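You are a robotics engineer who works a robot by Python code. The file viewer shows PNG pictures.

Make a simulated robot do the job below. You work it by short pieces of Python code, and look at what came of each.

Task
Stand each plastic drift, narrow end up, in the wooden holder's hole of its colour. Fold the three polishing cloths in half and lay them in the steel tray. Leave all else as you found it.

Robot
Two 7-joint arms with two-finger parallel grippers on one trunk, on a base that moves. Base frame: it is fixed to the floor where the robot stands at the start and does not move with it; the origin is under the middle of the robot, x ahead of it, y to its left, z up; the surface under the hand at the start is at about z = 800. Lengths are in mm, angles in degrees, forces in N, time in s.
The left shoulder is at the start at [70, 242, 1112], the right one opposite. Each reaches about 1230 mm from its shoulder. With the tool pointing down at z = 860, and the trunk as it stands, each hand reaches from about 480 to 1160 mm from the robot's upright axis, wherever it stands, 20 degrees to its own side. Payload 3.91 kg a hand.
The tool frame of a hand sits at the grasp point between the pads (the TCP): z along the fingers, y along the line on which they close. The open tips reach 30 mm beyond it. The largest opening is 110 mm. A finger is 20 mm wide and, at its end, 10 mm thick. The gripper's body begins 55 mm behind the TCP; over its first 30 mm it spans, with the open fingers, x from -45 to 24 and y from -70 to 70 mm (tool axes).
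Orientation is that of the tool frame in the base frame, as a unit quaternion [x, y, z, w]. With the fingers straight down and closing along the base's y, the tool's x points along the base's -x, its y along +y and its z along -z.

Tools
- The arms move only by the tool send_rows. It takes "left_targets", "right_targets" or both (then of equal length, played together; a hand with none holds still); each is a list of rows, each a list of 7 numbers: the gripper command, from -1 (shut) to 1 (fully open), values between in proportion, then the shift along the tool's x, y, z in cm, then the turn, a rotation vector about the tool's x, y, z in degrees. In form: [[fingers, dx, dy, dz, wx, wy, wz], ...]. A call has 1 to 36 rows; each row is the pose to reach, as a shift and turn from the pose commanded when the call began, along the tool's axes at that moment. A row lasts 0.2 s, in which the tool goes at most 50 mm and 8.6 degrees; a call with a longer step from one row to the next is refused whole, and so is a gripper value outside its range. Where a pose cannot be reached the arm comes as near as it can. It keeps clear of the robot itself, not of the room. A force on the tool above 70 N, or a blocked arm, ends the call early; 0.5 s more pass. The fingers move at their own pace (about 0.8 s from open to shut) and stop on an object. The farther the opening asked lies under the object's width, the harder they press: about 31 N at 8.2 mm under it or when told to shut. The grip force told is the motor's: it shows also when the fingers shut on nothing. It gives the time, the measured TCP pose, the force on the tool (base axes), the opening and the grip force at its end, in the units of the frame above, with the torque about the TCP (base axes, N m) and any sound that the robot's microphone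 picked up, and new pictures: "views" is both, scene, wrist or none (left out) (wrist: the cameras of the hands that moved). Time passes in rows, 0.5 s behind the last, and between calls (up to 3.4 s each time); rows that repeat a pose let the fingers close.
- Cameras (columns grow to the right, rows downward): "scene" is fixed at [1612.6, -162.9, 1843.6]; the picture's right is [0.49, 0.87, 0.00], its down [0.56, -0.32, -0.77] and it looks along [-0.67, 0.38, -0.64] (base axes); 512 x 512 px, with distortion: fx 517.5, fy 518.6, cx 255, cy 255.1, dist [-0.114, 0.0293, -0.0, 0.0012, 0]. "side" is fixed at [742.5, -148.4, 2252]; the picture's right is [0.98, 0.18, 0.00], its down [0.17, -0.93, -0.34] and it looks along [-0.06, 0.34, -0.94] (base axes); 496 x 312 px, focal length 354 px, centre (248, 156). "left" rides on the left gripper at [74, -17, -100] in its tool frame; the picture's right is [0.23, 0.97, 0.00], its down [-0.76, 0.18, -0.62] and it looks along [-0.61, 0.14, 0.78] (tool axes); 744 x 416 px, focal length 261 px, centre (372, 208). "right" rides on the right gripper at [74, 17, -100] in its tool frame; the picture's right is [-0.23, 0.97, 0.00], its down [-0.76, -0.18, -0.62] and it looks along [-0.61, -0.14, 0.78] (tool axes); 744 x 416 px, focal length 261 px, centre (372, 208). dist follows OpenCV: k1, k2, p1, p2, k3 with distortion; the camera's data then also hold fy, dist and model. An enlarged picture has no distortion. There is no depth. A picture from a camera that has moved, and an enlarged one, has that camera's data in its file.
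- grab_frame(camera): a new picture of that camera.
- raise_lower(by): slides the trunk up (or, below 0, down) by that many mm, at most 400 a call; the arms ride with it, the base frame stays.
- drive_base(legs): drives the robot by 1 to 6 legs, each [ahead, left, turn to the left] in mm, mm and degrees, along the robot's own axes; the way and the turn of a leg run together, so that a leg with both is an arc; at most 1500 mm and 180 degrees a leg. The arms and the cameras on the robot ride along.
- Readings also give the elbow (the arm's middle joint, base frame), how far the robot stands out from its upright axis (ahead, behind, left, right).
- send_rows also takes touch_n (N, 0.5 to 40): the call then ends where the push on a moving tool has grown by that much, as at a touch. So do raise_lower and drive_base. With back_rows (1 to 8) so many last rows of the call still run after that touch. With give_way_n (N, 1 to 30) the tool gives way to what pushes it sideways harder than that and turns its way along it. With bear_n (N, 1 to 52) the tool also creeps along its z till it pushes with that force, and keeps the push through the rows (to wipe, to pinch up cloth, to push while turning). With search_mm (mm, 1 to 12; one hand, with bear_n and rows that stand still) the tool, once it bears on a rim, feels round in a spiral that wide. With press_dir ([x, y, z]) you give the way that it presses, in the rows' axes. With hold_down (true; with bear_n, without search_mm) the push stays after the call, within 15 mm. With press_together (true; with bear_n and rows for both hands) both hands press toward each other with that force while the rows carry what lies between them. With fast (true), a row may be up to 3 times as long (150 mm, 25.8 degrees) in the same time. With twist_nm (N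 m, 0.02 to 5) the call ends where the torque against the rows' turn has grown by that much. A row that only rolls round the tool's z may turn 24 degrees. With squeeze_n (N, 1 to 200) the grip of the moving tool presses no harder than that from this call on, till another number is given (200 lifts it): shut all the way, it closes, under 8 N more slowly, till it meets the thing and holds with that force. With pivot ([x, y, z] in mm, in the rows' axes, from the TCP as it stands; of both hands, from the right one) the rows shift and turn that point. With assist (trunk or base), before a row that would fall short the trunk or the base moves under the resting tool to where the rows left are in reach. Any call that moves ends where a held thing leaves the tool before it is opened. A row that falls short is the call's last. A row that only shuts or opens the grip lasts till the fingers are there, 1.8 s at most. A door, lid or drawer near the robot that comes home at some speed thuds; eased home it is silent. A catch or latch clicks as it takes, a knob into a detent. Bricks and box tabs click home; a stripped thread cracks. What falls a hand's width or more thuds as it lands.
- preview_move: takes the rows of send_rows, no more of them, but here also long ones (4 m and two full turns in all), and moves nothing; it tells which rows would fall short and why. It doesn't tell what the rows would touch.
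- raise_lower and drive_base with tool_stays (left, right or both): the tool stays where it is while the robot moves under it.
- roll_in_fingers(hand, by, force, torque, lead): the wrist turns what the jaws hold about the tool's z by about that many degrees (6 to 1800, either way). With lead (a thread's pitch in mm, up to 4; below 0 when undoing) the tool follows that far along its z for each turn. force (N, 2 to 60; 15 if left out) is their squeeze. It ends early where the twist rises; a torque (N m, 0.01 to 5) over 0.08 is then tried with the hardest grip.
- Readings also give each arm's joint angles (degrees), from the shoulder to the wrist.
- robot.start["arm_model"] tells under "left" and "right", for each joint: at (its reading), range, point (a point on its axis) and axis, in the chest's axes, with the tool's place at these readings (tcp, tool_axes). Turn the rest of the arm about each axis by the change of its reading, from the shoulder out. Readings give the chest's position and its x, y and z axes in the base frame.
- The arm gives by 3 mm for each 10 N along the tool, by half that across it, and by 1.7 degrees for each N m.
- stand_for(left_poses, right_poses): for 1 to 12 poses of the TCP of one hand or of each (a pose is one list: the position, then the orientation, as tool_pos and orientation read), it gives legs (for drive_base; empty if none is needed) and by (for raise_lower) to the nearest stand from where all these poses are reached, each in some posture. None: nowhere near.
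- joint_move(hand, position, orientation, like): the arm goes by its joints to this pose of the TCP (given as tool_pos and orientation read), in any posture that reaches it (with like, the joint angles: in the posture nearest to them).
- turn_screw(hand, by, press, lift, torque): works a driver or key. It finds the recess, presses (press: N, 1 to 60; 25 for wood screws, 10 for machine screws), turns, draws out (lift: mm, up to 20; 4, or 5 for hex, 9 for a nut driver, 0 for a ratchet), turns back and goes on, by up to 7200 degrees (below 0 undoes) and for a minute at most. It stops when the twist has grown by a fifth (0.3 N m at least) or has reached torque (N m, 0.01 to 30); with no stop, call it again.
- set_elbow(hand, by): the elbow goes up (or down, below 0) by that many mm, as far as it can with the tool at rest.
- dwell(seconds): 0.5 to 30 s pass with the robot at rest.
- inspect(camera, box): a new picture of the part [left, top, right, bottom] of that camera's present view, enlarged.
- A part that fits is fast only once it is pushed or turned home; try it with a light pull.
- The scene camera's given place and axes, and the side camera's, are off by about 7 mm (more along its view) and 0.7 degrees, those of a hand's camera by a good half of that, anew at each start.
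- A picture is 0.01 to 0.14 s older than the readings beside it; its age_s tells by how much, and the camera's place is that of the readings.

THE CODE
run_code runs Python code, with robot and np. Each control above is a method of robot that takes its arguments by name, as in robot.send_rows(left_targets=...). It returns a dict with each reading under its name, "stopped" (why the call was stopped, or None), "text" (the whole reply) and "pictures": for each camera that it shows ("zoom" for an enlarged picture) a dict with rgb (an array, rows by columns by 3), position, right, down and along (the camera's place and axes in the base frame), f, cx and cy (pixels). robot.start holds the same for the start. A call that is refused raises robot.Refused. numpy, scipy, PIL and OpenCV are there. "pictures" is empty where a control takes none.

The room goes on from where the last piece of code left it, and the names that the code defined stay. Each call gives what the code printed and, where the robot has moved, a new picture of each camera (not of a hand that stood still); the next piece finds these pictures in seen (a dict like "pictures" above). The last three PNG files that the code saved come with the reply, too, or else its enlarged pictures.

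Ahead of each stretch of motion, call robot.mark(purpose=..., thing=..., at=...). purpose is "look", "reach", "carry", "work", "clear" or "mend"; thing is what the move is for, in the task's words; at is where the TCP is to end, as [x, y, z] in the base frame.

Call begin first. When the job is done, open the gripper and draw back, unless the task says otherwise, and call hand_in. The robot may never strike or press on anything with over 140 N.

Request:
begin()

```text
The code runs in /workdir/runs/start0.
clock: 0.0
left_tool_pos: [448.6, 589.0, 1049.2]
left_orientation: [0.0, 1.0, 0.0, -0.001]
left_contact_force: [0.0, 0.0, 0.0]
left_moment: [0.0, 0.0, 0.0]
left_grip_width: 109.9
left_grasp_force: 0.0
left_joint angles: [-56.3, 78.6, 78.0, 128.3, 98.1, -110.3, 29.1]
left_elbow: [15.0, 780.0, 1066.0]
right_tool_pos: [708.7, 11.2, 1068.8]
right_orientation: [0.0, 1.0, -0.001, -0.001]
right_contact_force: [0.0, 0.0, 0.0]
right_moment: [0.0, 0.0, 0.0]
right_grip_width: 109.9
right_grasp_force: 0.0
right_joint angles: [98.8, 28.4, -84.0, 104.7, -80.1, 97.6, -102.6]
right_elbow: [557.0, -467.0, 1191.0]
trunk travel left (down, up): [-557.0, 383.0]
robot x, y, heading: [-2.9, 2.3, 0.2]
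stands out: [760.0, 270.0, 870.0, 540.0]
chest position: [7.9, 4.0, 1110.8]
chest axes: [[1.0, -0.0002, -0.0071], [0.0002, 1.0, -0.0036], [0.0071, 0.0036, 1.0]]
at 0 s; pictures: scene, right, left, side
```

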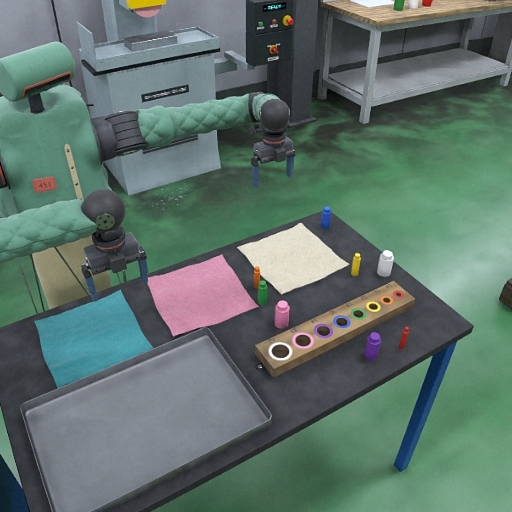

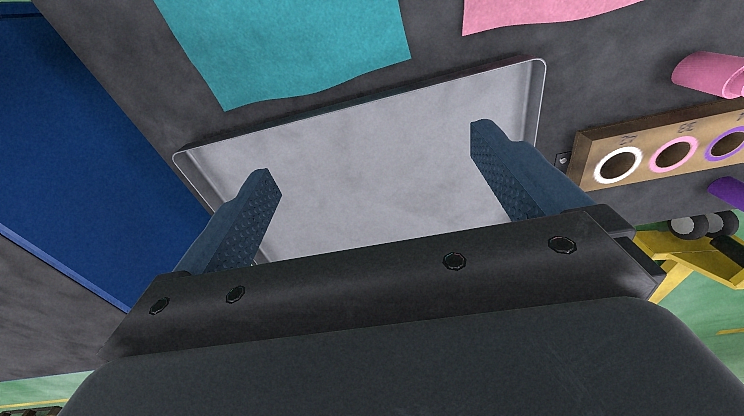

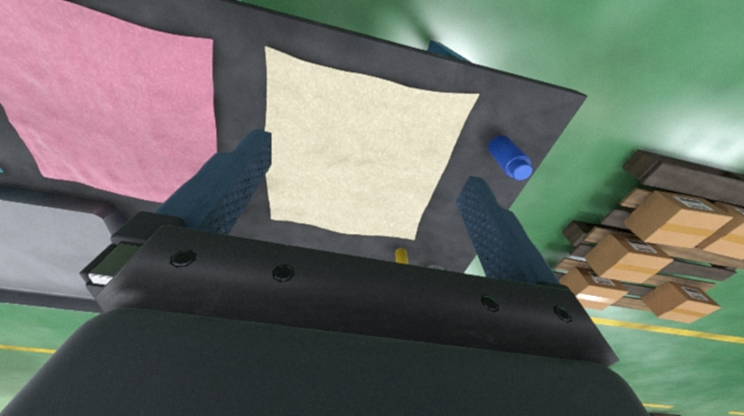

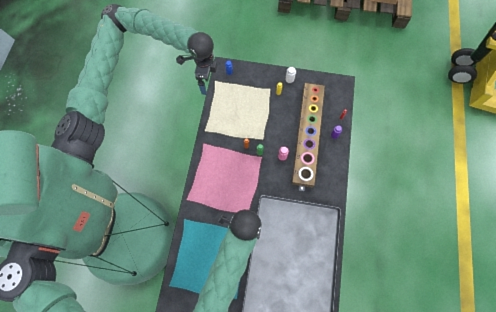

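```python
import json
from PIL import Image
print(robot.start.keys())
for k,v in robot.start['pictures'].items():
    print(k, {a:(b if a!='rgb' else b.shape) for a,b in v.items()})
print(robot.start['arm_model'])
Z={}
r=robot.inspect(camera='scene', box=[240,190,440,390]); Z['s1']=r['pictures']['zoom']; print(r['text'])
print({a:(b if a!='rgb' else b.shape) for a,b in Z['s1'].items()})
r=robot.inspect(camera='side', box=[210,50,360,200]); Z['d1']=r['pictures']['zoom']
print({a:(b if a!='rgb' else b.shape) for a,b in Z['d1'].items()})
```

```text
dict_keys(['stopped', 'text', 'clock', 'left_tool_pos', 'left_orientation', 'left_contact_force', 'left_moment', 'left_grip_width', 'left_grasp_force', 'left_joint angles', 'left_elbow', 'right_tool_pos', 'right_orientation', 'right_contact_force', 'right_moment', 'right_grip_width', 'right_grasp_force', 'right_joint angles', 'right_elbow', 'trunk travel left (down, up)', 'robot x, y, heading', 'stands out', 'chest position', 'chest axes', 'pictures', 'arm_model'])
scene {'position': array([1612.6, -162.9, 1843.6]), 'right': array([0.4946, 0.8691, 0.    ]), 'down': array([ 0.5558, -0.3163, -0.7688]), 'along': array([-0.6681,  0.3803, -0.6395]), 'f': 517.5, 'cx': 255.0, 'cy': 255.1, 'fy': 518.6, 'dist': array([-0.114 ,  0.0293, -0.    ,  0.0012,  0.    ]), 'model': 'radial', 'age_s': 0.12, 'rgb': (512, 512, 3)}
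right {'position': array([ 635.6,   29. , 1169.6]), 'right': array([ 0.2278,  0.9737, -0.0015]), 'down': array([ 0.7628, -0.1775,  0.6219]), 'along': array([ 0.6052, -0.1428, -0.7831]), 'f': 261.1, 'cx': 372.0, 'cy': 208.0, 'age_s': 0.031, 'rgb': (416, 744, 3)}
left {'position': array([ 375.5,  572.1, 1148.8]), 'right': array([-2.280e-01,  9.737e-01,  1.000e-04]), 'down': array([0.7628, 0.1786, 0.6214]), 'along': array([ 0.6051,  0.1417, -0.7835]), 'f': 261.1, 'cx': 372.0, 'cy': 208.0, 'age_s': 0.035, 'rgb': (416, 744, 3)}
side {'position': array([ 742.5, -148.4, 2252. ]), 'right': array([0.9844, 0.1757, 0.    ]), 'down': array([ 0.1651, -0.925 , -0.3421]), 'along': array([-0.0601,  0.3368, -0.9397]), 'f': 354.0, 'cx': 248.0, 'cy': 156.0, 'age_s': 0.117, 'rgb': (312, 496, 3)}
{'left': {'at': [-56.32, 78.65, 77.99, 128.32, 98.09, -110.26, 29.13], 'range': [[-66.0, 170.0], [-23.0, 147.0], [-147.0, 147.0], [2.0, 144.0], [-164.0, 164.0], [-115.0, 115.0], [-172.0, 172.0]], 'point': [[62.1, 151.9, 1.7], [62.1, 238.5, 2.0], [35.6, 397.7, -15.3], [7.7, 776.1, -42.2], [154.3, 735.9, 19.6], [431.2, 580.3, 139.5], [431.8, 580.7, 84.5]], 'axis': [[0.0, -1.0, -0.0036], [0.5604, 0.003, -0.8282], [0.163, -0.9808, 0.1068], [0.3792, -0.0376, -0.9246], [-0.8157, 0.4581, -0.3532], [-0.4859, -0.8739, -0.0114], [-0.012, -0.0064, 0.9999]], 'slides': [False, False, False, False, False, False, False], 'tcp': [433.4, 581.6, -50.5], 'tool_axes': [[-0.9999, -0.001, -0.012], [-0.0011, 1.0, 0.0063], [0.012, 0.0064, -0.9999]]}, 'right': {'at': [98.76, 28.36, -84.01, 104.71, -80.14, 97.58, -102.59], 'range': [[-66.0, 170.0], [-23.0, 147.0], [-147.0, 147.0], [2.0, 144.0], [-164.0, 164.0], [-115.0, 115.0], [-172.0, 172.0]], 'point': [[62.1, -159.8, 0.6], [62.1, -246.5, 0.3], [203.1, -323.6, 22.8], [548.6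, -471.2, 81.9], [618.3, -325.6, 111.0], [691.1, 2.5, 158.6], [691.8, 2.8, 103.6]], 'axis': [[0.0, -1.0, -0.0036], [0.1593, 0.0035, -0.9872], [0.8687, -0.4755, 0.1385], [-0.2074, -0.0953, 0.9736], [0.2145, 0.9666, 0.1403], [-0.9759, 0.2181, -0.0106], [0.0122, 0.006, -0.9999]], 'slides': [False, False, False, False, False, False, False], 'tcp': [693.5, 3.7, -31.3], 'tool_axes': [[-0.9999, 0.0001, -0.0122], [0.0, 1.0, 0.006], [0.0122, 0.006, -0.9999]]}}
2.51 times; it has an f, cx and cy of its own
{'position': array([1612.6, -162.9, 1843.6]), 'right': array([0.4946, 0.8691, 0.    ]), 'down': array([ 0.5558, -0.3163, -0.7688]), 'along': array([-0.6681,  0.3803, -0.6395]), 'f': 1298.6, 'cx': 37.9, 'cy': 166.1, 'age_s': 0.12, 'rgb': (512, 512, 3)}
{'position': array([ 742.5, -148.4, 2252. ]), 'right': array([0.9844, 0.1757, 0.    ]), 'down': array([ 0.1651, -0.925 , -0.3421]), 'along': array([-0.0601,  0.3368, -0.9397]), 'f': 736.4, 'cx': 171.0, 'cy': 220.5, 'age_s': 0.117, 'rgb': (312, 496, 3)}
at 0 s; pictures: 002_zoom.png, 003_zoom.png
```

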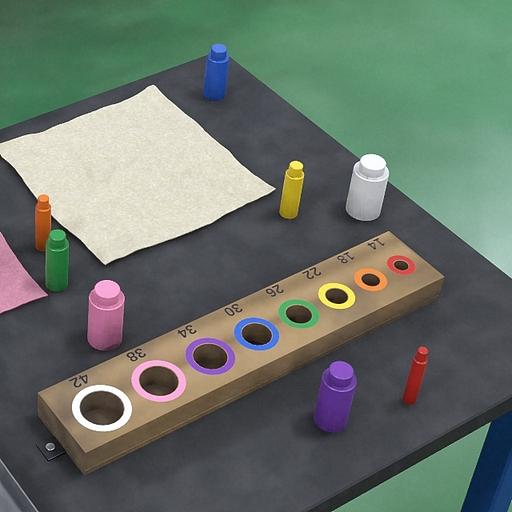

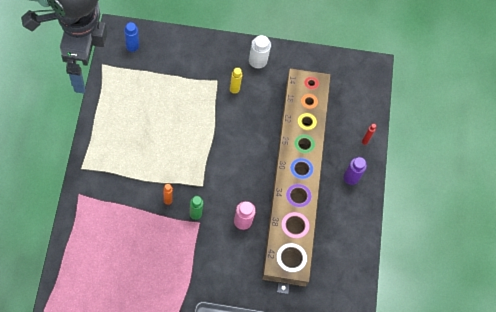

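```python
import cv2
def zoom(cam, box, name=None):
    r=robot.inspect(camera=cam, box=box); p=r['pictures']['zoom']
    if name: Z[name]=p
    return p
def up(p, fn, s=2, box=None, grid=0):
    im=p['rgb'] if isinstance(p,dict) else p
    if box: im=im[box[1]:box[3], box[0]:box[2]]
    im=cv2.resize(np.ascontiguousarray(im),None,fx=s,fy=s,interpolation=cv2.INTER_CUBIC)
    Image.fromarray(im).save(fn)
zoom('scene',[245,300,335,390],'sA'); zoom('scene',[335,275,425,365],'sB'); zoom('scene',[310,195,400,285],'sC'); zoom('scene',[225,250,315,340],'sD')
for k in ['sA','sB','sD']: up(Z[k],k+'.png',2)
for k in ['sA','sB','sC','sD']: print(k,Z[k]['f'],Z[k]['cx'],Z[k]['cy'],Z[k]['rgb'].shape)
```

```text
sA 2906.2 57.4 -251.8 (512, 512, 3)
sB 2863.4 -443.9 -107.6 (512, 512, 3)
sC 2900.8 -308.5 341.3 (512, 512, 3)
sD 2933.6 170.5 29.3 (512, 512, 3)
at 0 s; pictures: sA.png, sB.png, sD.png
```

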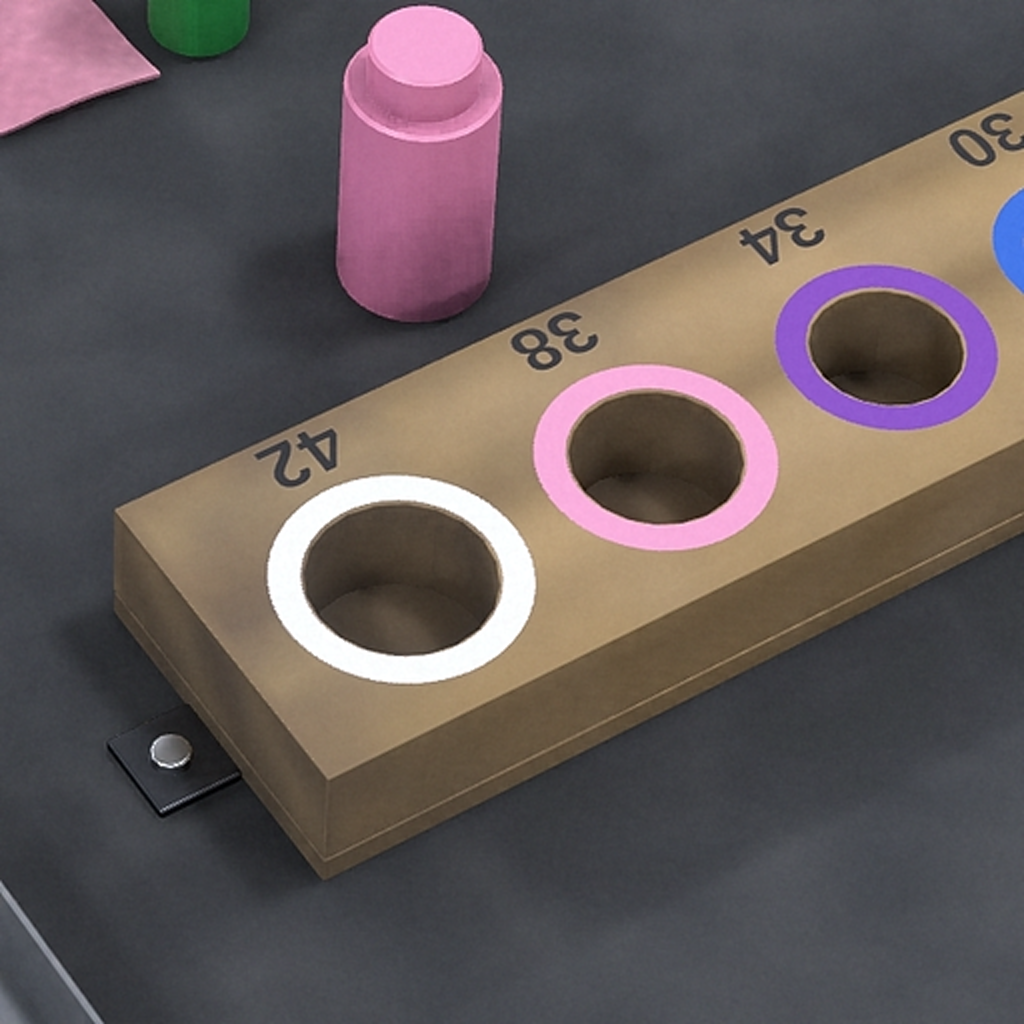

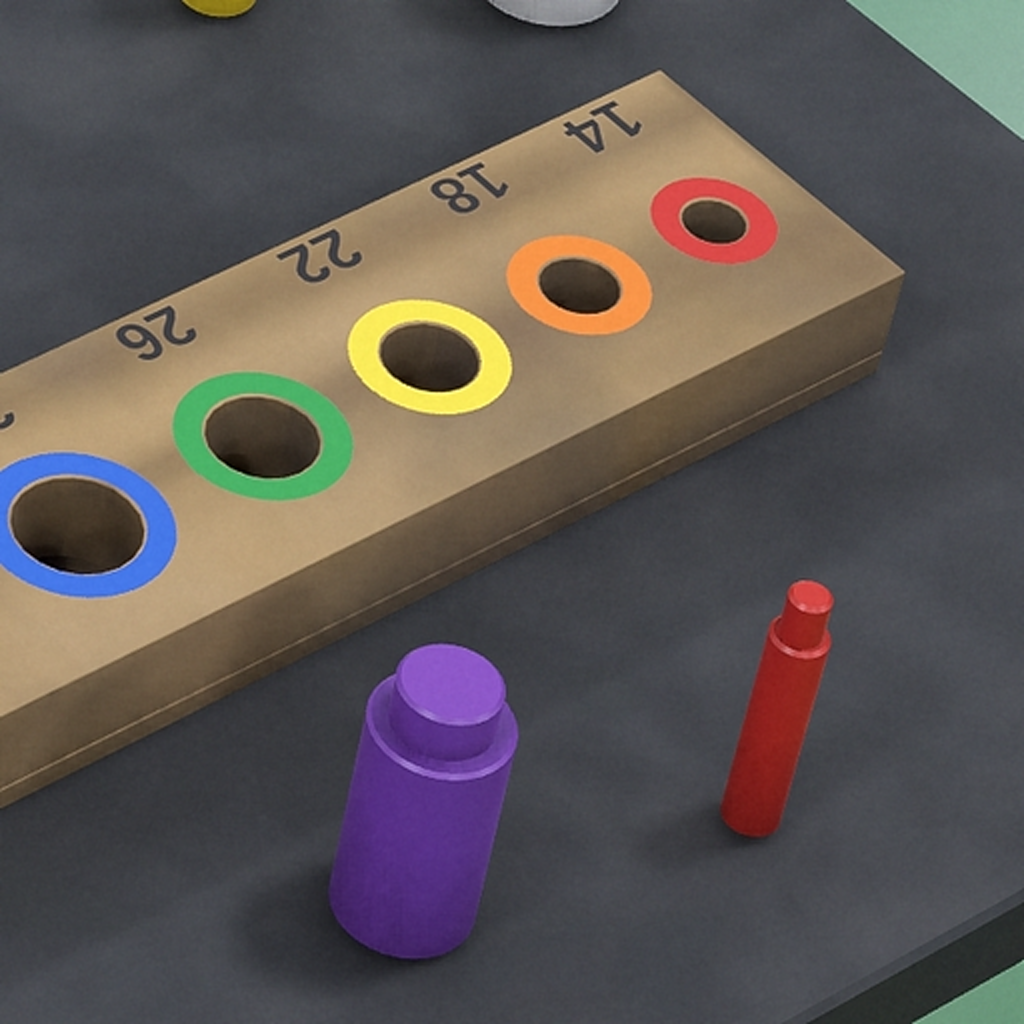

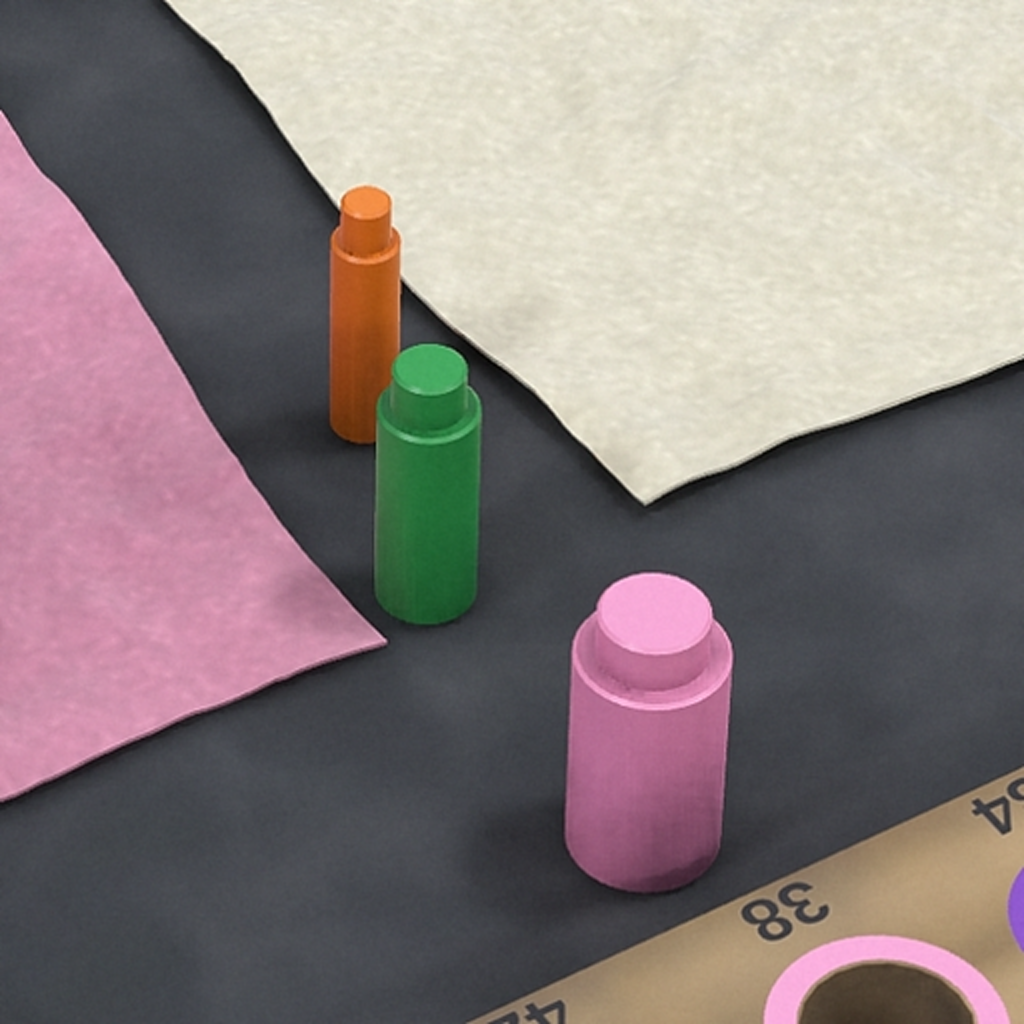

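```python
zoom('side',[265,135,365,198],'dA'); zoom('side',[265,78,365,141],'dB'); zoom('side',[200,52,300,115],'dC'); zoom('side',[200,110,300,173],'dD')
for k in ['dA','dB','dC']: up(Z[k],k+'.png',2)
for k in ['dA','dB','dC','dD']: print(k,Z[k]['f'],Z[k]['cx'],Z[k]['cy'],Z[k]['rgb'].shape)
```

```text
dA 1753.3 -83.8 104.0 (312, 496, 3)
dB 1753.3 -83.8 386.3 (312, 496, 3)
dC 1753.3 238.1 515.0 (312, 496, 3)
dD 1753.3 238.1 227.8 (312, 496, 3)
at 0 s; pictures: dA.png, dB.png, dC.png
```

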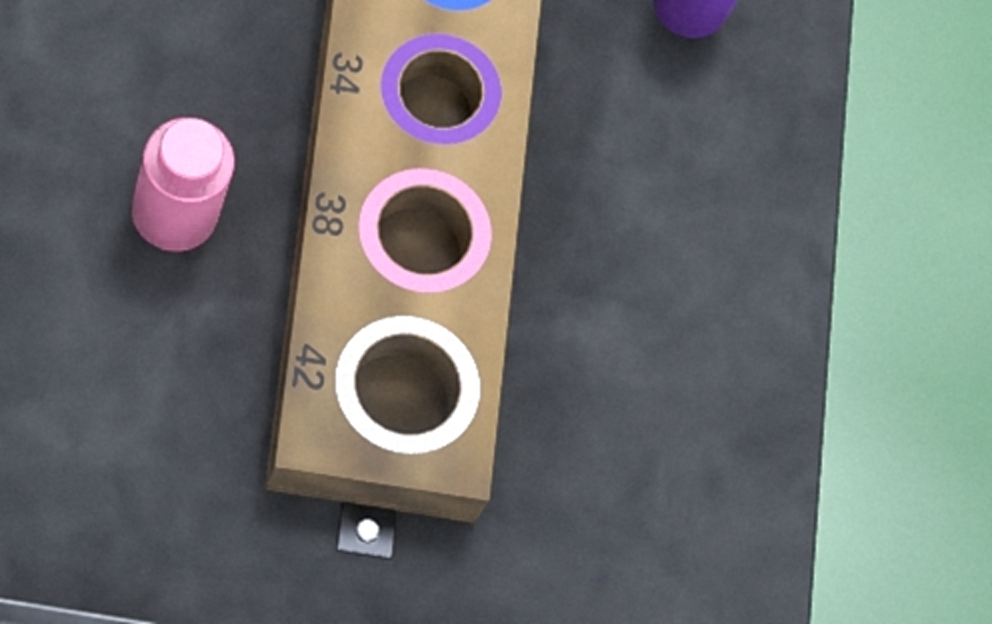

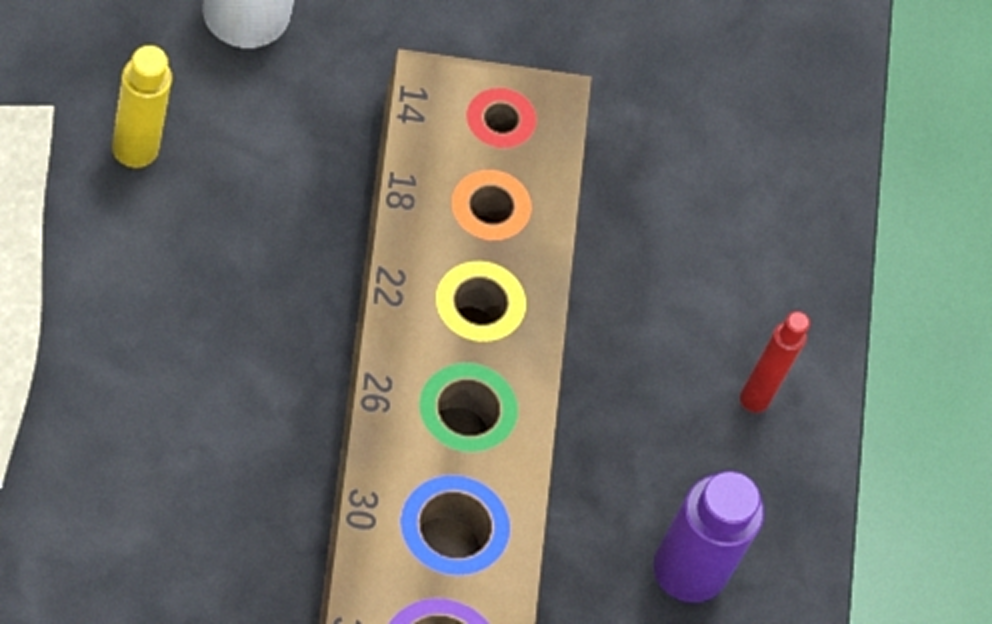

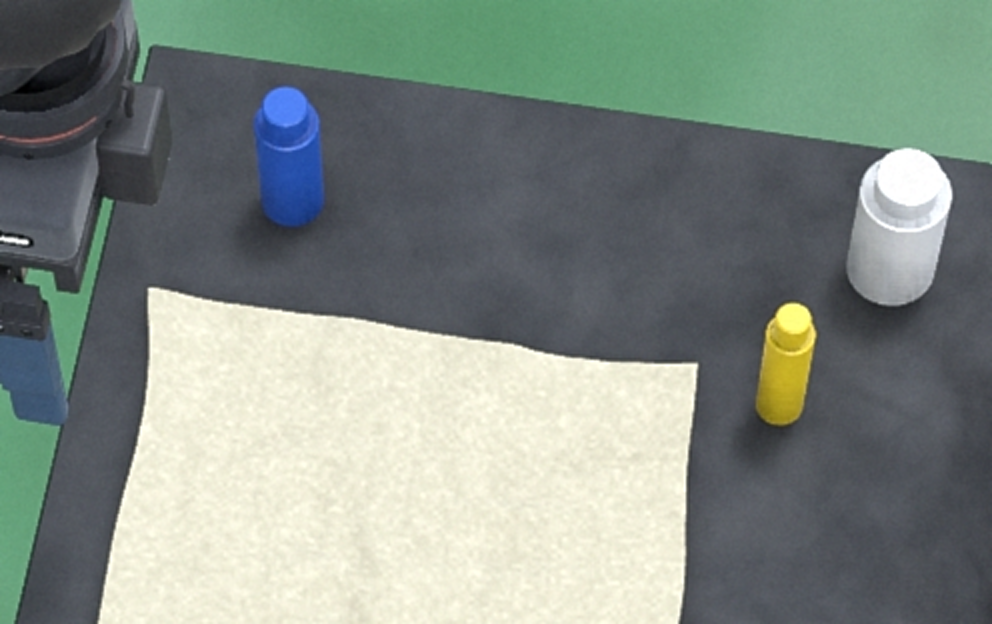

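```python
zoom('right',[530,30,744,220],'r0'); zoom('left',[380,60,600,280],'l0')
up(Z['sC'],'sC.png',2); up(Z['r0'],'r0.png',2); up(Z['l0'],'l0.png',2)
for k in ['r0','l0']: print(k,Z[k]['f'],Z[k]['cx'],Z[k]['cy'],Z[k]['rgb'].shape)
```

```text
r0 571.7 -70.5 389.7 (416, 744, 3)
l0 493.7 148.9 279.9 (416, 744, 3)
at 0 s; pictures: sC.png, r0.png, l0.png
```

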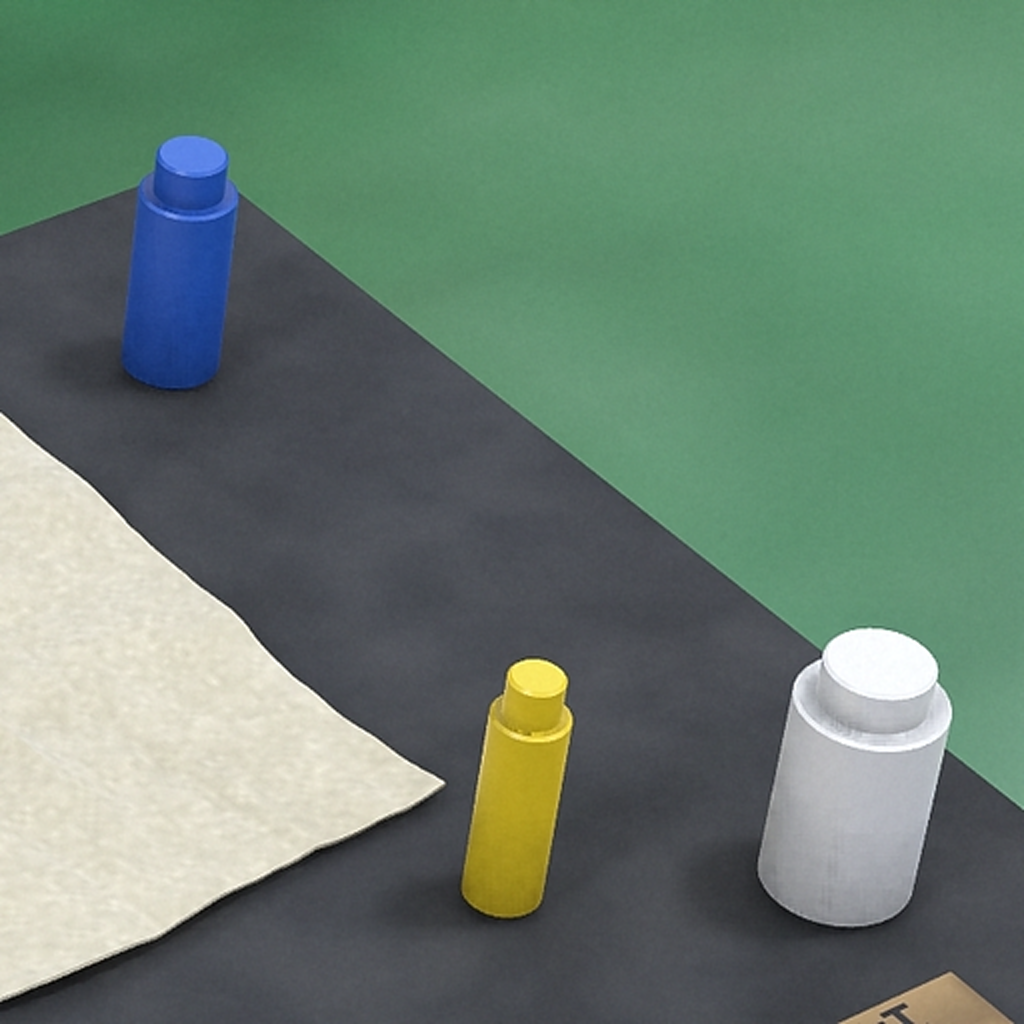

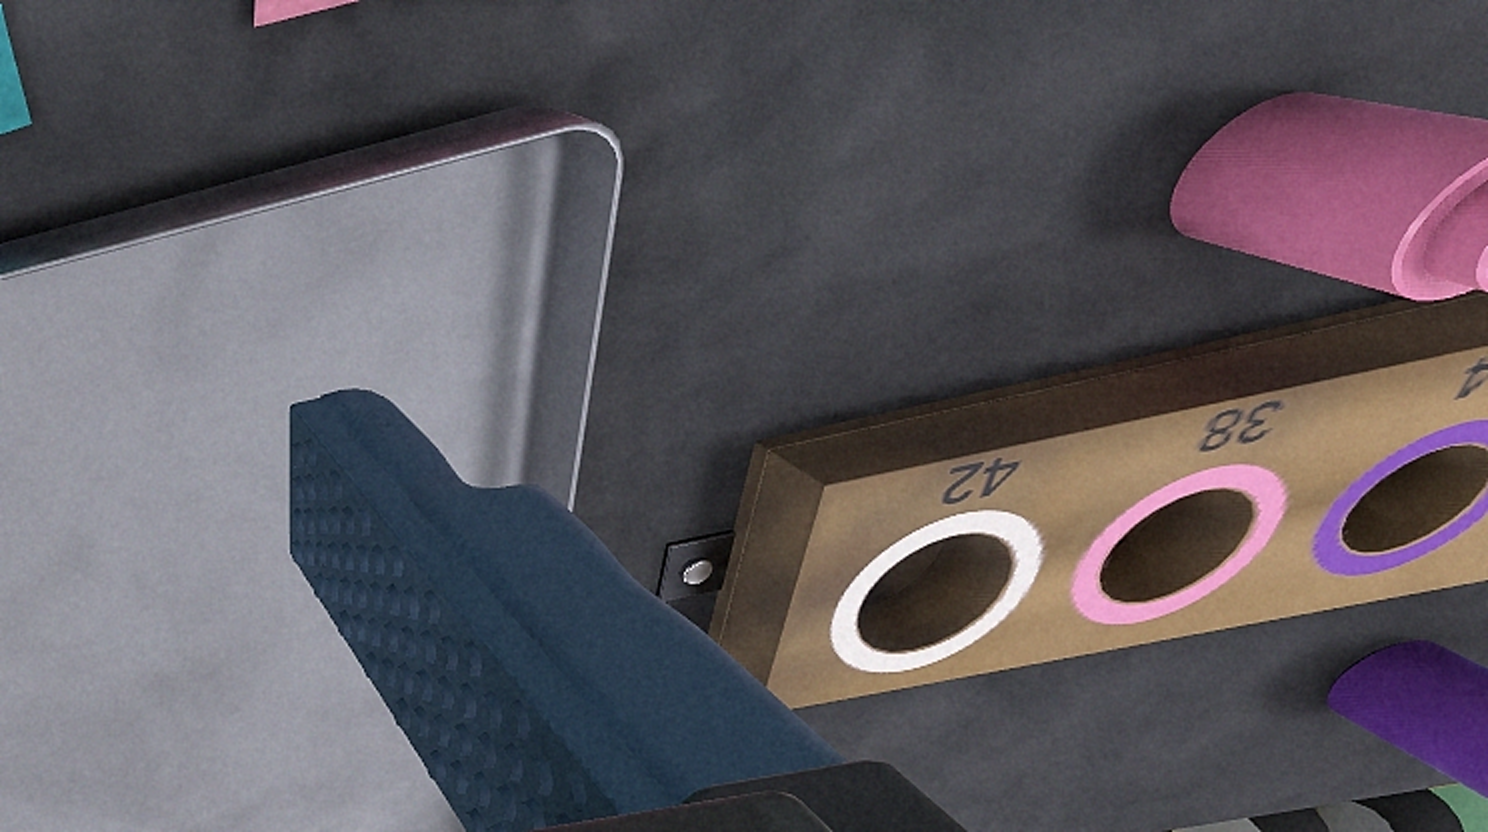

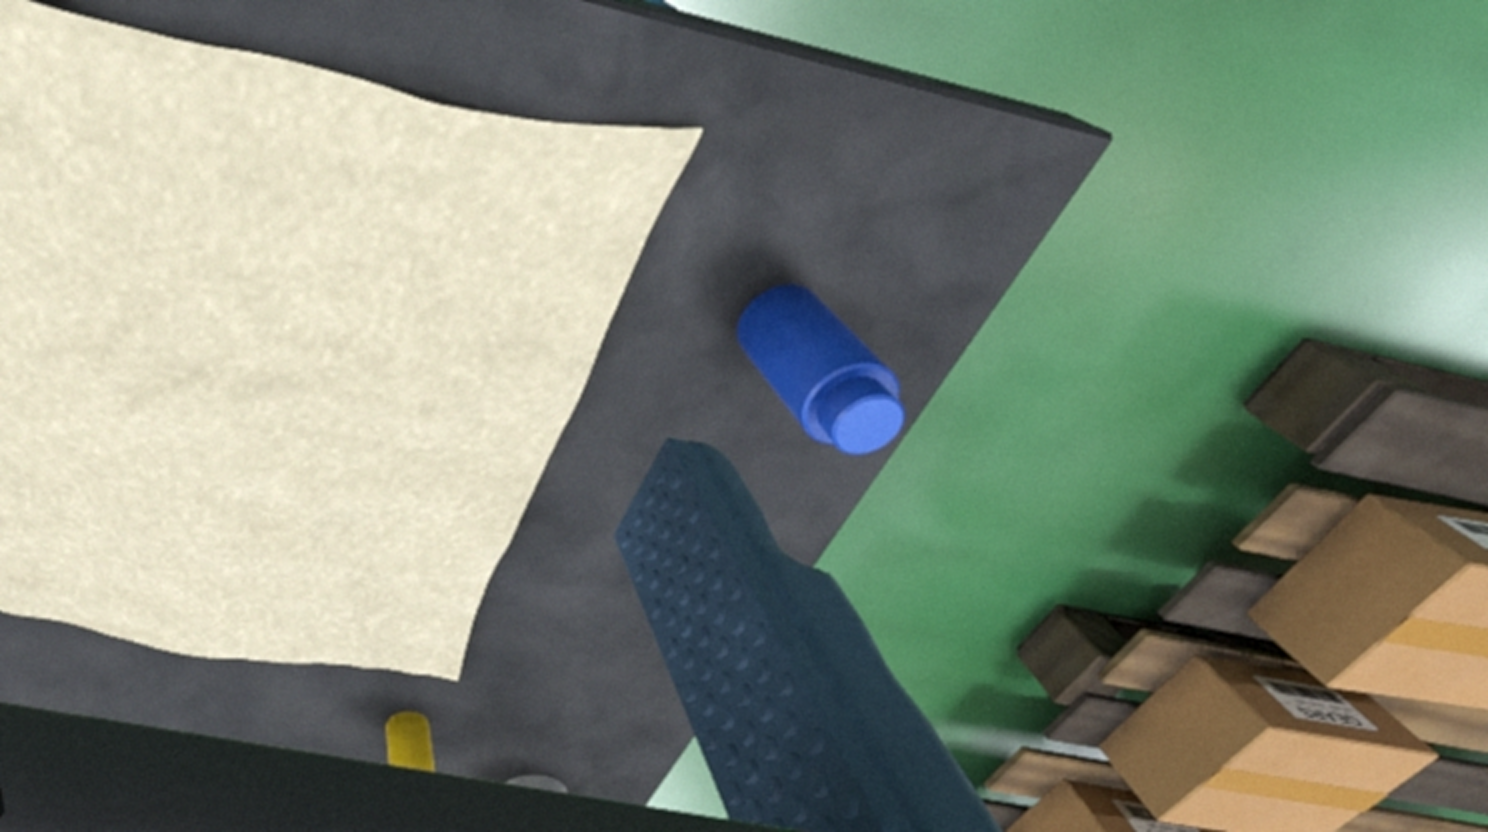

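```python
zoom('scene',[230,205,360,335],'sE'); zoom('scene',[135,235,265,365],'sF'); zoom('scene',[25,275,165,415],'sG')
for k in ['sE','sF','sG']: up(Z[k],k+'.png',2)
```

```text
at 0 s; pictures: sE.png, sF.png, sG.png
```

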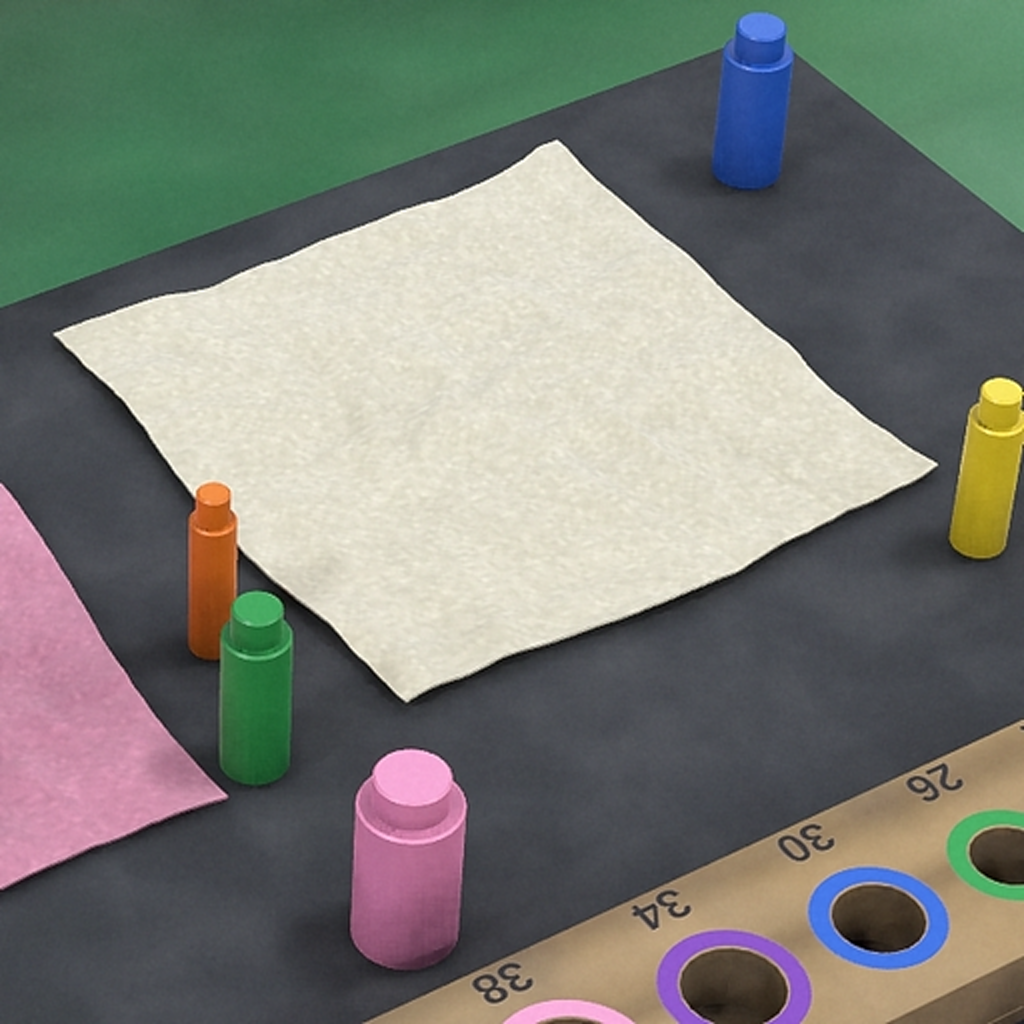

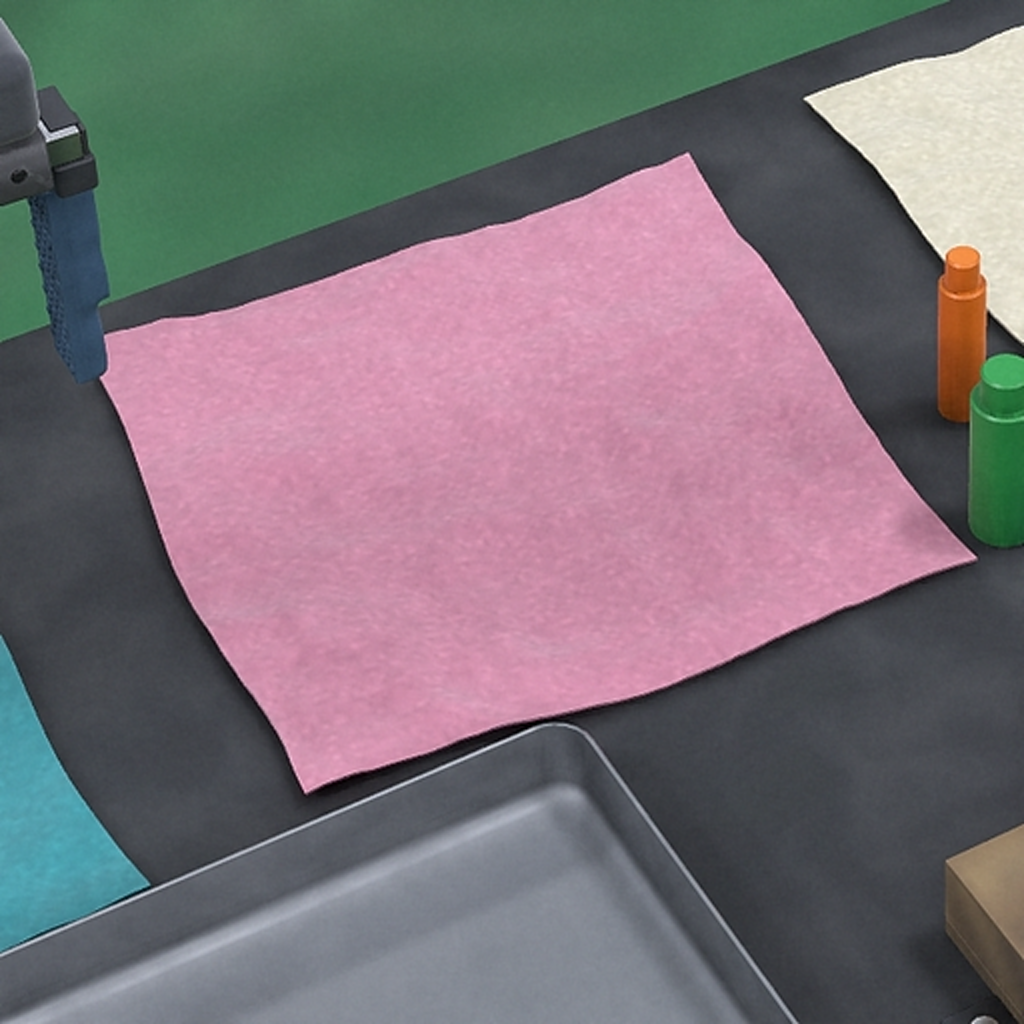

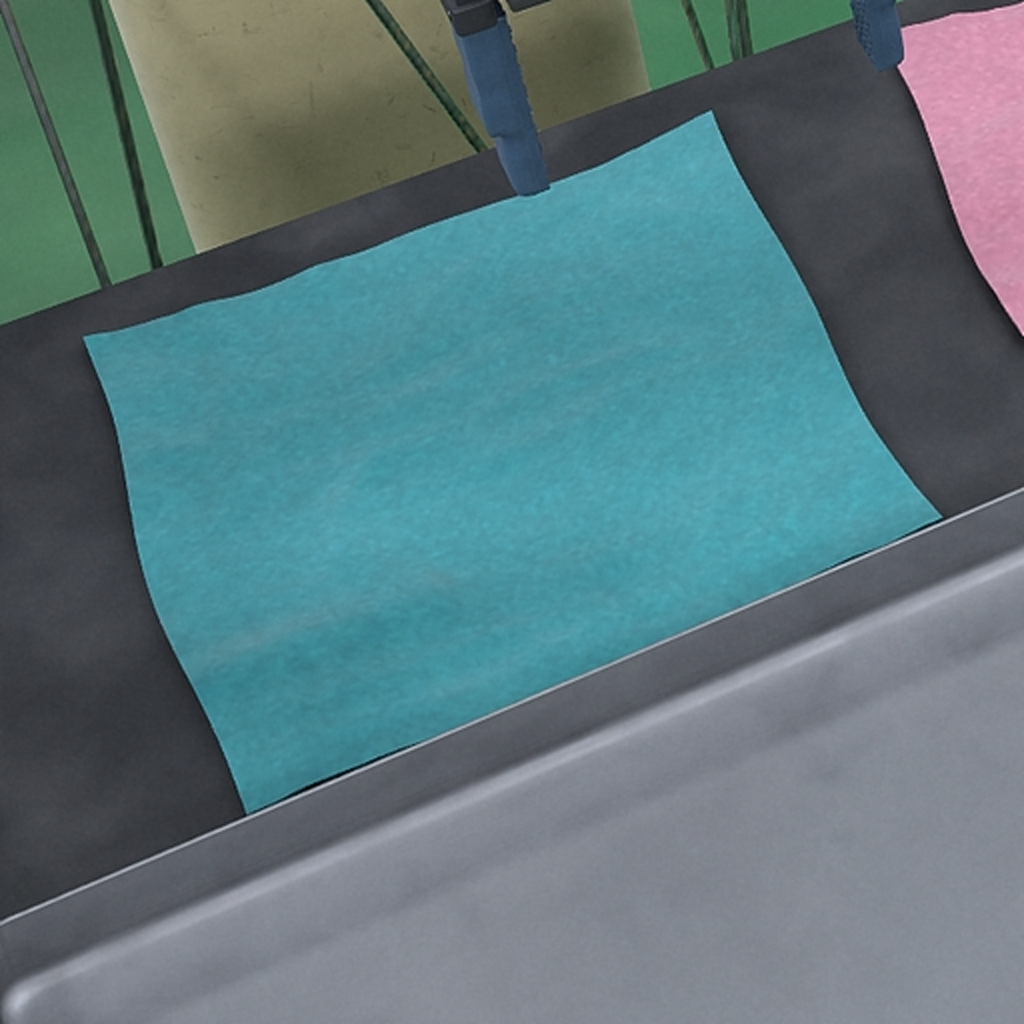

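```python
zoom('side',[160,130,310,224],'dE'); zoom('side',[160,190,355,312],'dF'); zoom('scene',[10,250,280,512],'sH')
up(Z['dD'],'dD.png',2)
for k in ['dE','dF']: up(Z[k],k+'.png',2)
```

```text
at 0 s; pictures: dD.png, dE.png, dF.png
```

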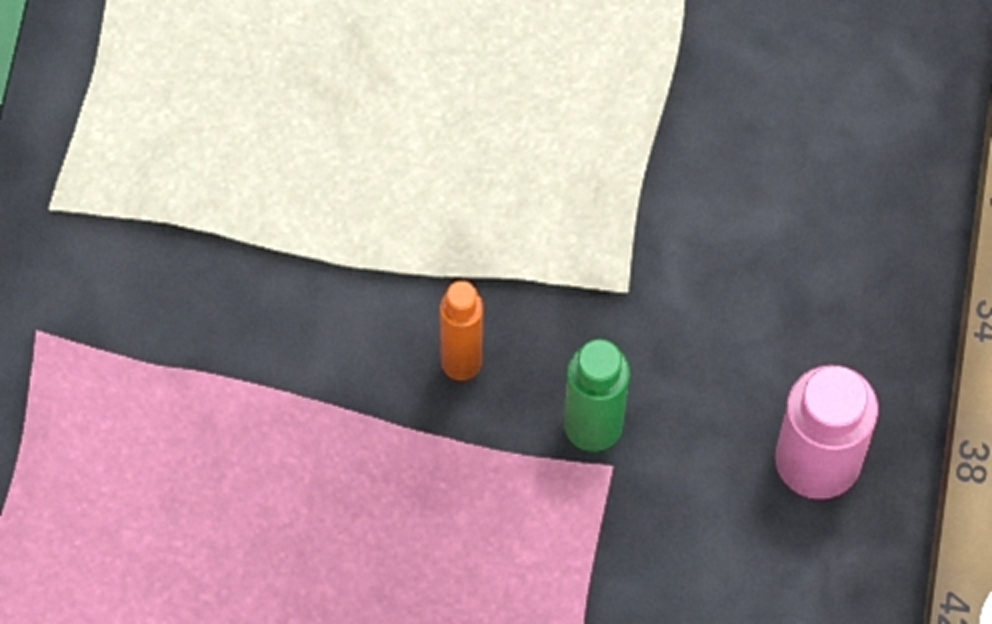

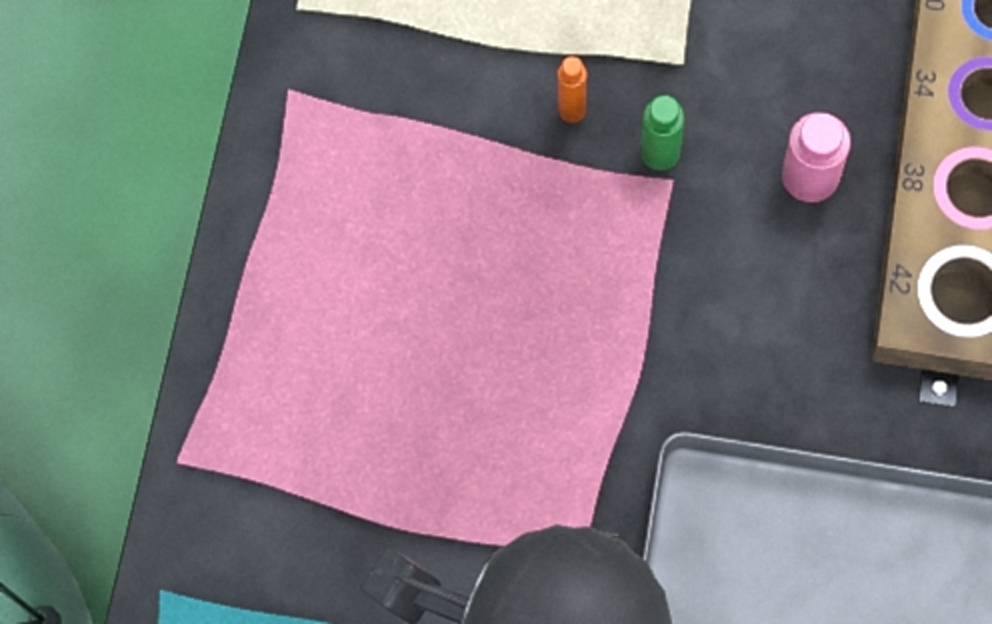

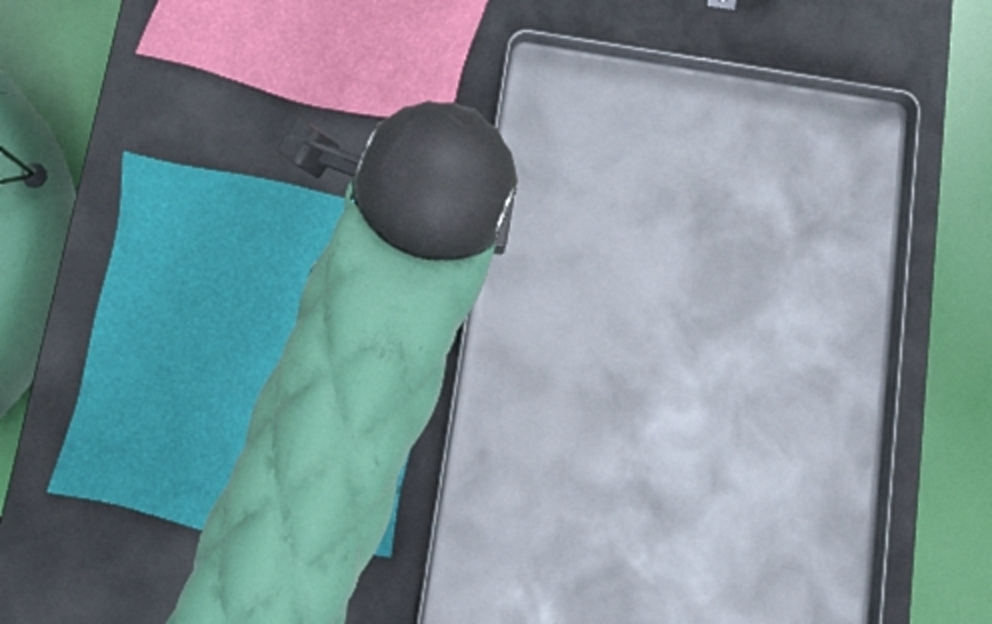

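```python
from scipy.optimize import least_squares
from scipy.spatial.transform import Rotation as Rot
np.set_printoptions(precision=1, suppress=True, linewidth=160)
Z['lraw']=robot.start['pictures']['left']; Z['rraw']=robot.start['pictures']['right']
CAMOF={}
for k in Z: CAMOF[k]={'s':'scene','d':'side','l':'left','r':'right'}[k[0]]
O2={
'sA':{'h_white':(401.5,579),'h_pink':(656,457),'h_purple':(886.5,347.5),'t_pink':(426,45),'H00':(116,510),'H10':(330,779),'PC_FL':(160,74),'screw':(171,749)},
'sB':{'h_blue':(77,525),'h_green':(263,436),'h_yellow':(430,356.5),'h_orange':(579.5,285),'h_red':(714,220.5),'t_purple':(451,683),'t_red':(810,597),'H01':(660,70),'H11':(904,271)},
'sC':{'t_blue':(192,156),'t_yellow':(538,678),'t_white':(881,662),'WC_FL':(445,783)},
'sD':{'t_orange':(366,202),'t_green':(430,369),'t_pink':(655,613),'WC_FR':(645,503),'PC_FL':(387,642)},
'sE':{'WC_NR':(54,334),'WC_NL':(557,141),'WC_FL':(938,465),'WC_FR':(407,700)},
'sF':{'PC_NL':(689,152),'PC_FL':(976,558),'PC_FR':(305,793),'WC_NR':(804,98)},
'sG':{'TC_NR':(84,336),'TC_NL':(712,110)},
'dA':{'h_white':(408,384.5),'h_pink':(425.5,230),'h_purple':(441,88),'t_pink':(191,148),'H00':(275,467),'H10':(490,499),'screw':(367,529)},
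'dB':{'h_red':(502,117.5),'h_orange':(492,204.5),'h_yellow':(481,301),'h_green':(469,407),'h_blue':(455.5,525),'t_red':(797,322),'t_purple':(731,498),'t_yellow':(150,61),'H01':(399,49),'H11':(591,76),'WC_FL':(54,106)},
'dC':{'t_blue':(286,106),'t_white':(909,177),'t_yellow':(793,319),'WC_NL':(149,288),'WC_FL':(697,364),'T_NL':(152,45)},
'dD':{'WC_NR':(49,209),'WC_FR':(629,292),'PC_NL':(37,330),'PC_FL':(613,465),'t_orange':(461,294),'t_green':(600,359),'t_pink':(835,395)},
'dE':{'PC_NR':(177,462),'TC_NL':(160,590)},
'dF':{'TC_NL':(124,152),'TC_NR':(47,491),'TC_FR':(391,556),'PC_NR':(135,52)},
'r0':{'h_white':(938,590),'h_pink':(1181,543),'H00':(824,486),'PC_FR':(254,27),'TC_FL':(32,124),'screw':(697,572)},
'l0':{'WC_NL':(703,128),'WC_FL':(459,681),'t_blue':(867,423),'T_NL':(1112,136)},
'lraw':{'WC_NR':(530,90),'WC_FR':(542,439),'PC_NL':(427,78)},
'rraw':{'TC_FR':(448,222),'TC_FL':(822,116),'PC_FR':(926,72)},
}
OBS=[(k,n,u/2,v/2,(1.0 if k not in('lraw','rraw') else 1.2)*(0.6 if n[:2] in('h_','t_') else 0.9)) for k,d in O2.items() for n,(u,v) in d.items()]
CAL={c:np.zeros(6) for c in ['scene','side','left','right']}
def campose(p,cam,cal=None):
    c=(cal or CAL)[cam]
    R=np.array([p['right'],p['down'],p['along']]).T
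    U,_,Vt=np.linalg.svd(R); R=U@Vt
    return np.array(p['position'])+R@c[:3], R@Rot.from_rotvec(np.radians(c[3:])).as_matrix()
def proj(p,cam,X,cal=None):
    t,R=campose(p,cam,cal); q=(np.asarray(X,float)-t)@R
    return np.stack([p['cx']+p['f']*q[...,0]/q[...,2], p['cy']+p['f']*q[...,1]/q[...,2]],-1)
def back(p,cam,uv,z,cal=None):
    t,R=campose(p,cam,cal); uv=np.asarray(uv,float)
    d=np.stack([(uv[...,0]-p['cx'])/p['f'],(uv[...,1]-p['cy'])/p['f'],np.ones(uv.shape[:-1])],-1)@R.T
    return t+d*((z-t[2])/d[...,2])[...,None]
def grp(n):
    if n[:2]=='h_' or n[0]=='H': return 'hold'
    if n[:2]=='t_': return 'top'
    if n[1:3]=='C_': return 'cloth'
    return n
def solveBA(OBS, zpri={}, verbose=True):
    names=sorted({o[1] for o in OBS}); groups=sorted({grp(n) for n in names}); cams=list(CAL)
    z0={g:{'hold':840,'top':890}.get(g,802) for g in groups}
    P0={}
    for k,n,u,v,s in OBS:
        if n not in P0: P0[n]=back(Z[k],CAMOF[k],(u,v),z0[grp(n)])[:2]
    x0=np.concatenate([np.concatenate([CAL[c] for c in cams]),[z0[g] for g in groups],np.concatenate([P0[n] for n in names])])
    def unpack(x):
        cal={c:x[6*i:6*i+6] for i,c in enumerate(cams)}; zz=dict(zip(groups,x[24:24+len(groups)])); o=24+len(groups)
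        return cal,zz,{n:np.array([x[o+2*i],x[o+2*i+1],zz[grp(n)]]) for i,n in enumerate(names)}
    def res(x):
        cal,zz,P=unpack(x); r=[]
        for k,n,u,v,s in OBS: r+=list((proj(Z[k],CAMOF[k],P[n],cal)-(u,v))/s)
        for c in cams:
            sg=np.array([4,4,7,.4,.4,.4])*(1 if c in('scene','side') else .55); r+=list(cal[c]/sg)
        for g,(m,s) in zpri.items(): r.append((zz[g]-m)/s)
        return np.array(r)
    S=least_squares(res,x0,loss='soft_l1',f_scale=2); cal,zz,P=unpack(S.x)
    sd=np.sqrt(np.diag(np.linalg.inv(S.jac.T@S.jac)))
    if verbose:
        r=res(S.x)[:2*len(OBS)].reshape(-1,2); print('rms',r.std())
        for o,e in zip(OBS,r):
            if np.abs(e).max()>2: print('  out',o[:2],e)
        for c in cams: print(c,np.round(cal[c],2).tolist())
        print({g:round(z,1) for g,z in zz.items()}, 'sd z',sd[24:24+len(groups)],'sd xy',sd[-2:])
    return cal,zz,P
cal,zz,P=solveBA(OBS); CAL.update(cal)
for n in P: print(n,P[n])
```

```text
rms 0.5489106723068312
  out ('sF', 'PC_FR') [1.1 2. ]
  out ('dD', 'PC_FL') [2.2 1.3]
scene [1.49, -1.57, -5.5, 0.72, 0.65, 0.28]
side [-1.68, -1.94, 4.41, 0.17, 0.09, -0.16]
left [-0.94, -1.66, -1.78, 0.35, 0.01, -0.31]
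right [0.7, 1.26, 3.0, -0.08, -0.15, 0.39]
{'T_NL': np.float64(796.2), 'cloth': np.float64(802.1), 'hold': np.float64(833.4), 'screw': np.float64(803.5), 'top': np.float64(874.6)} sd z [4.9 2.9 2.8 2.9 2.7] sd xy [2.6 2.5]
H00 [854.7 286.2 833.4]
H01 [847.  766.9 833.4]
H10 [944.2 288.4 833.4]
H11 [936.4 768.2 833.4]
PC_FL [711.1 383.7 802.1]
PC_FR [695.4 124.5 802.1]
PC_NL [446.5 402.2 802.1]
PC_NR [432.6 142.1 802.1]
TC_FL [704.5  63.3 802.1]
TC_FR [ 708.5 -197.   802.1]
TC_NL [442.5  62.  802.1]
TC_NR [ 445.8 -197.6  802.1]
T_NL [400.3 859.7 796.2]
WC_FL [692.4 726.9 802.1]
WC_FR [701.7 467.3 802.1]
WC_NL [429.3 721.1 802.1]
WC_NR [439.  460.3 802.1]
h_blue [901.3 530.6 833.4]
h_green [900.4 589.  833.4]
h_orange [898.8 693.  833.4]
h_pink [903.2 402.5 833.4]
h_purple [902.3 468.6 833.4]
h_red [898.1 739.1 833.4]
h_white [904.2 332.3 833.4]
h_yellow [899.6 643.  833.4]
screw [899.2 274.8 803.5]
t_blue [486.5 783.1 874.6]
t_green [697.5 403.7 874.6]
t_orange [634.6 422.4 874.6]
t_pink [797.5 405.4 874.6]
t_purple [1011.9  545.3  874.6]
t_red [1033.   634.5  874.6]
t_white [775.  797.9 874.6]
t_yellow [734.  714.  874.6]
at 0 s; pictures: none, as the robot has not moved
```

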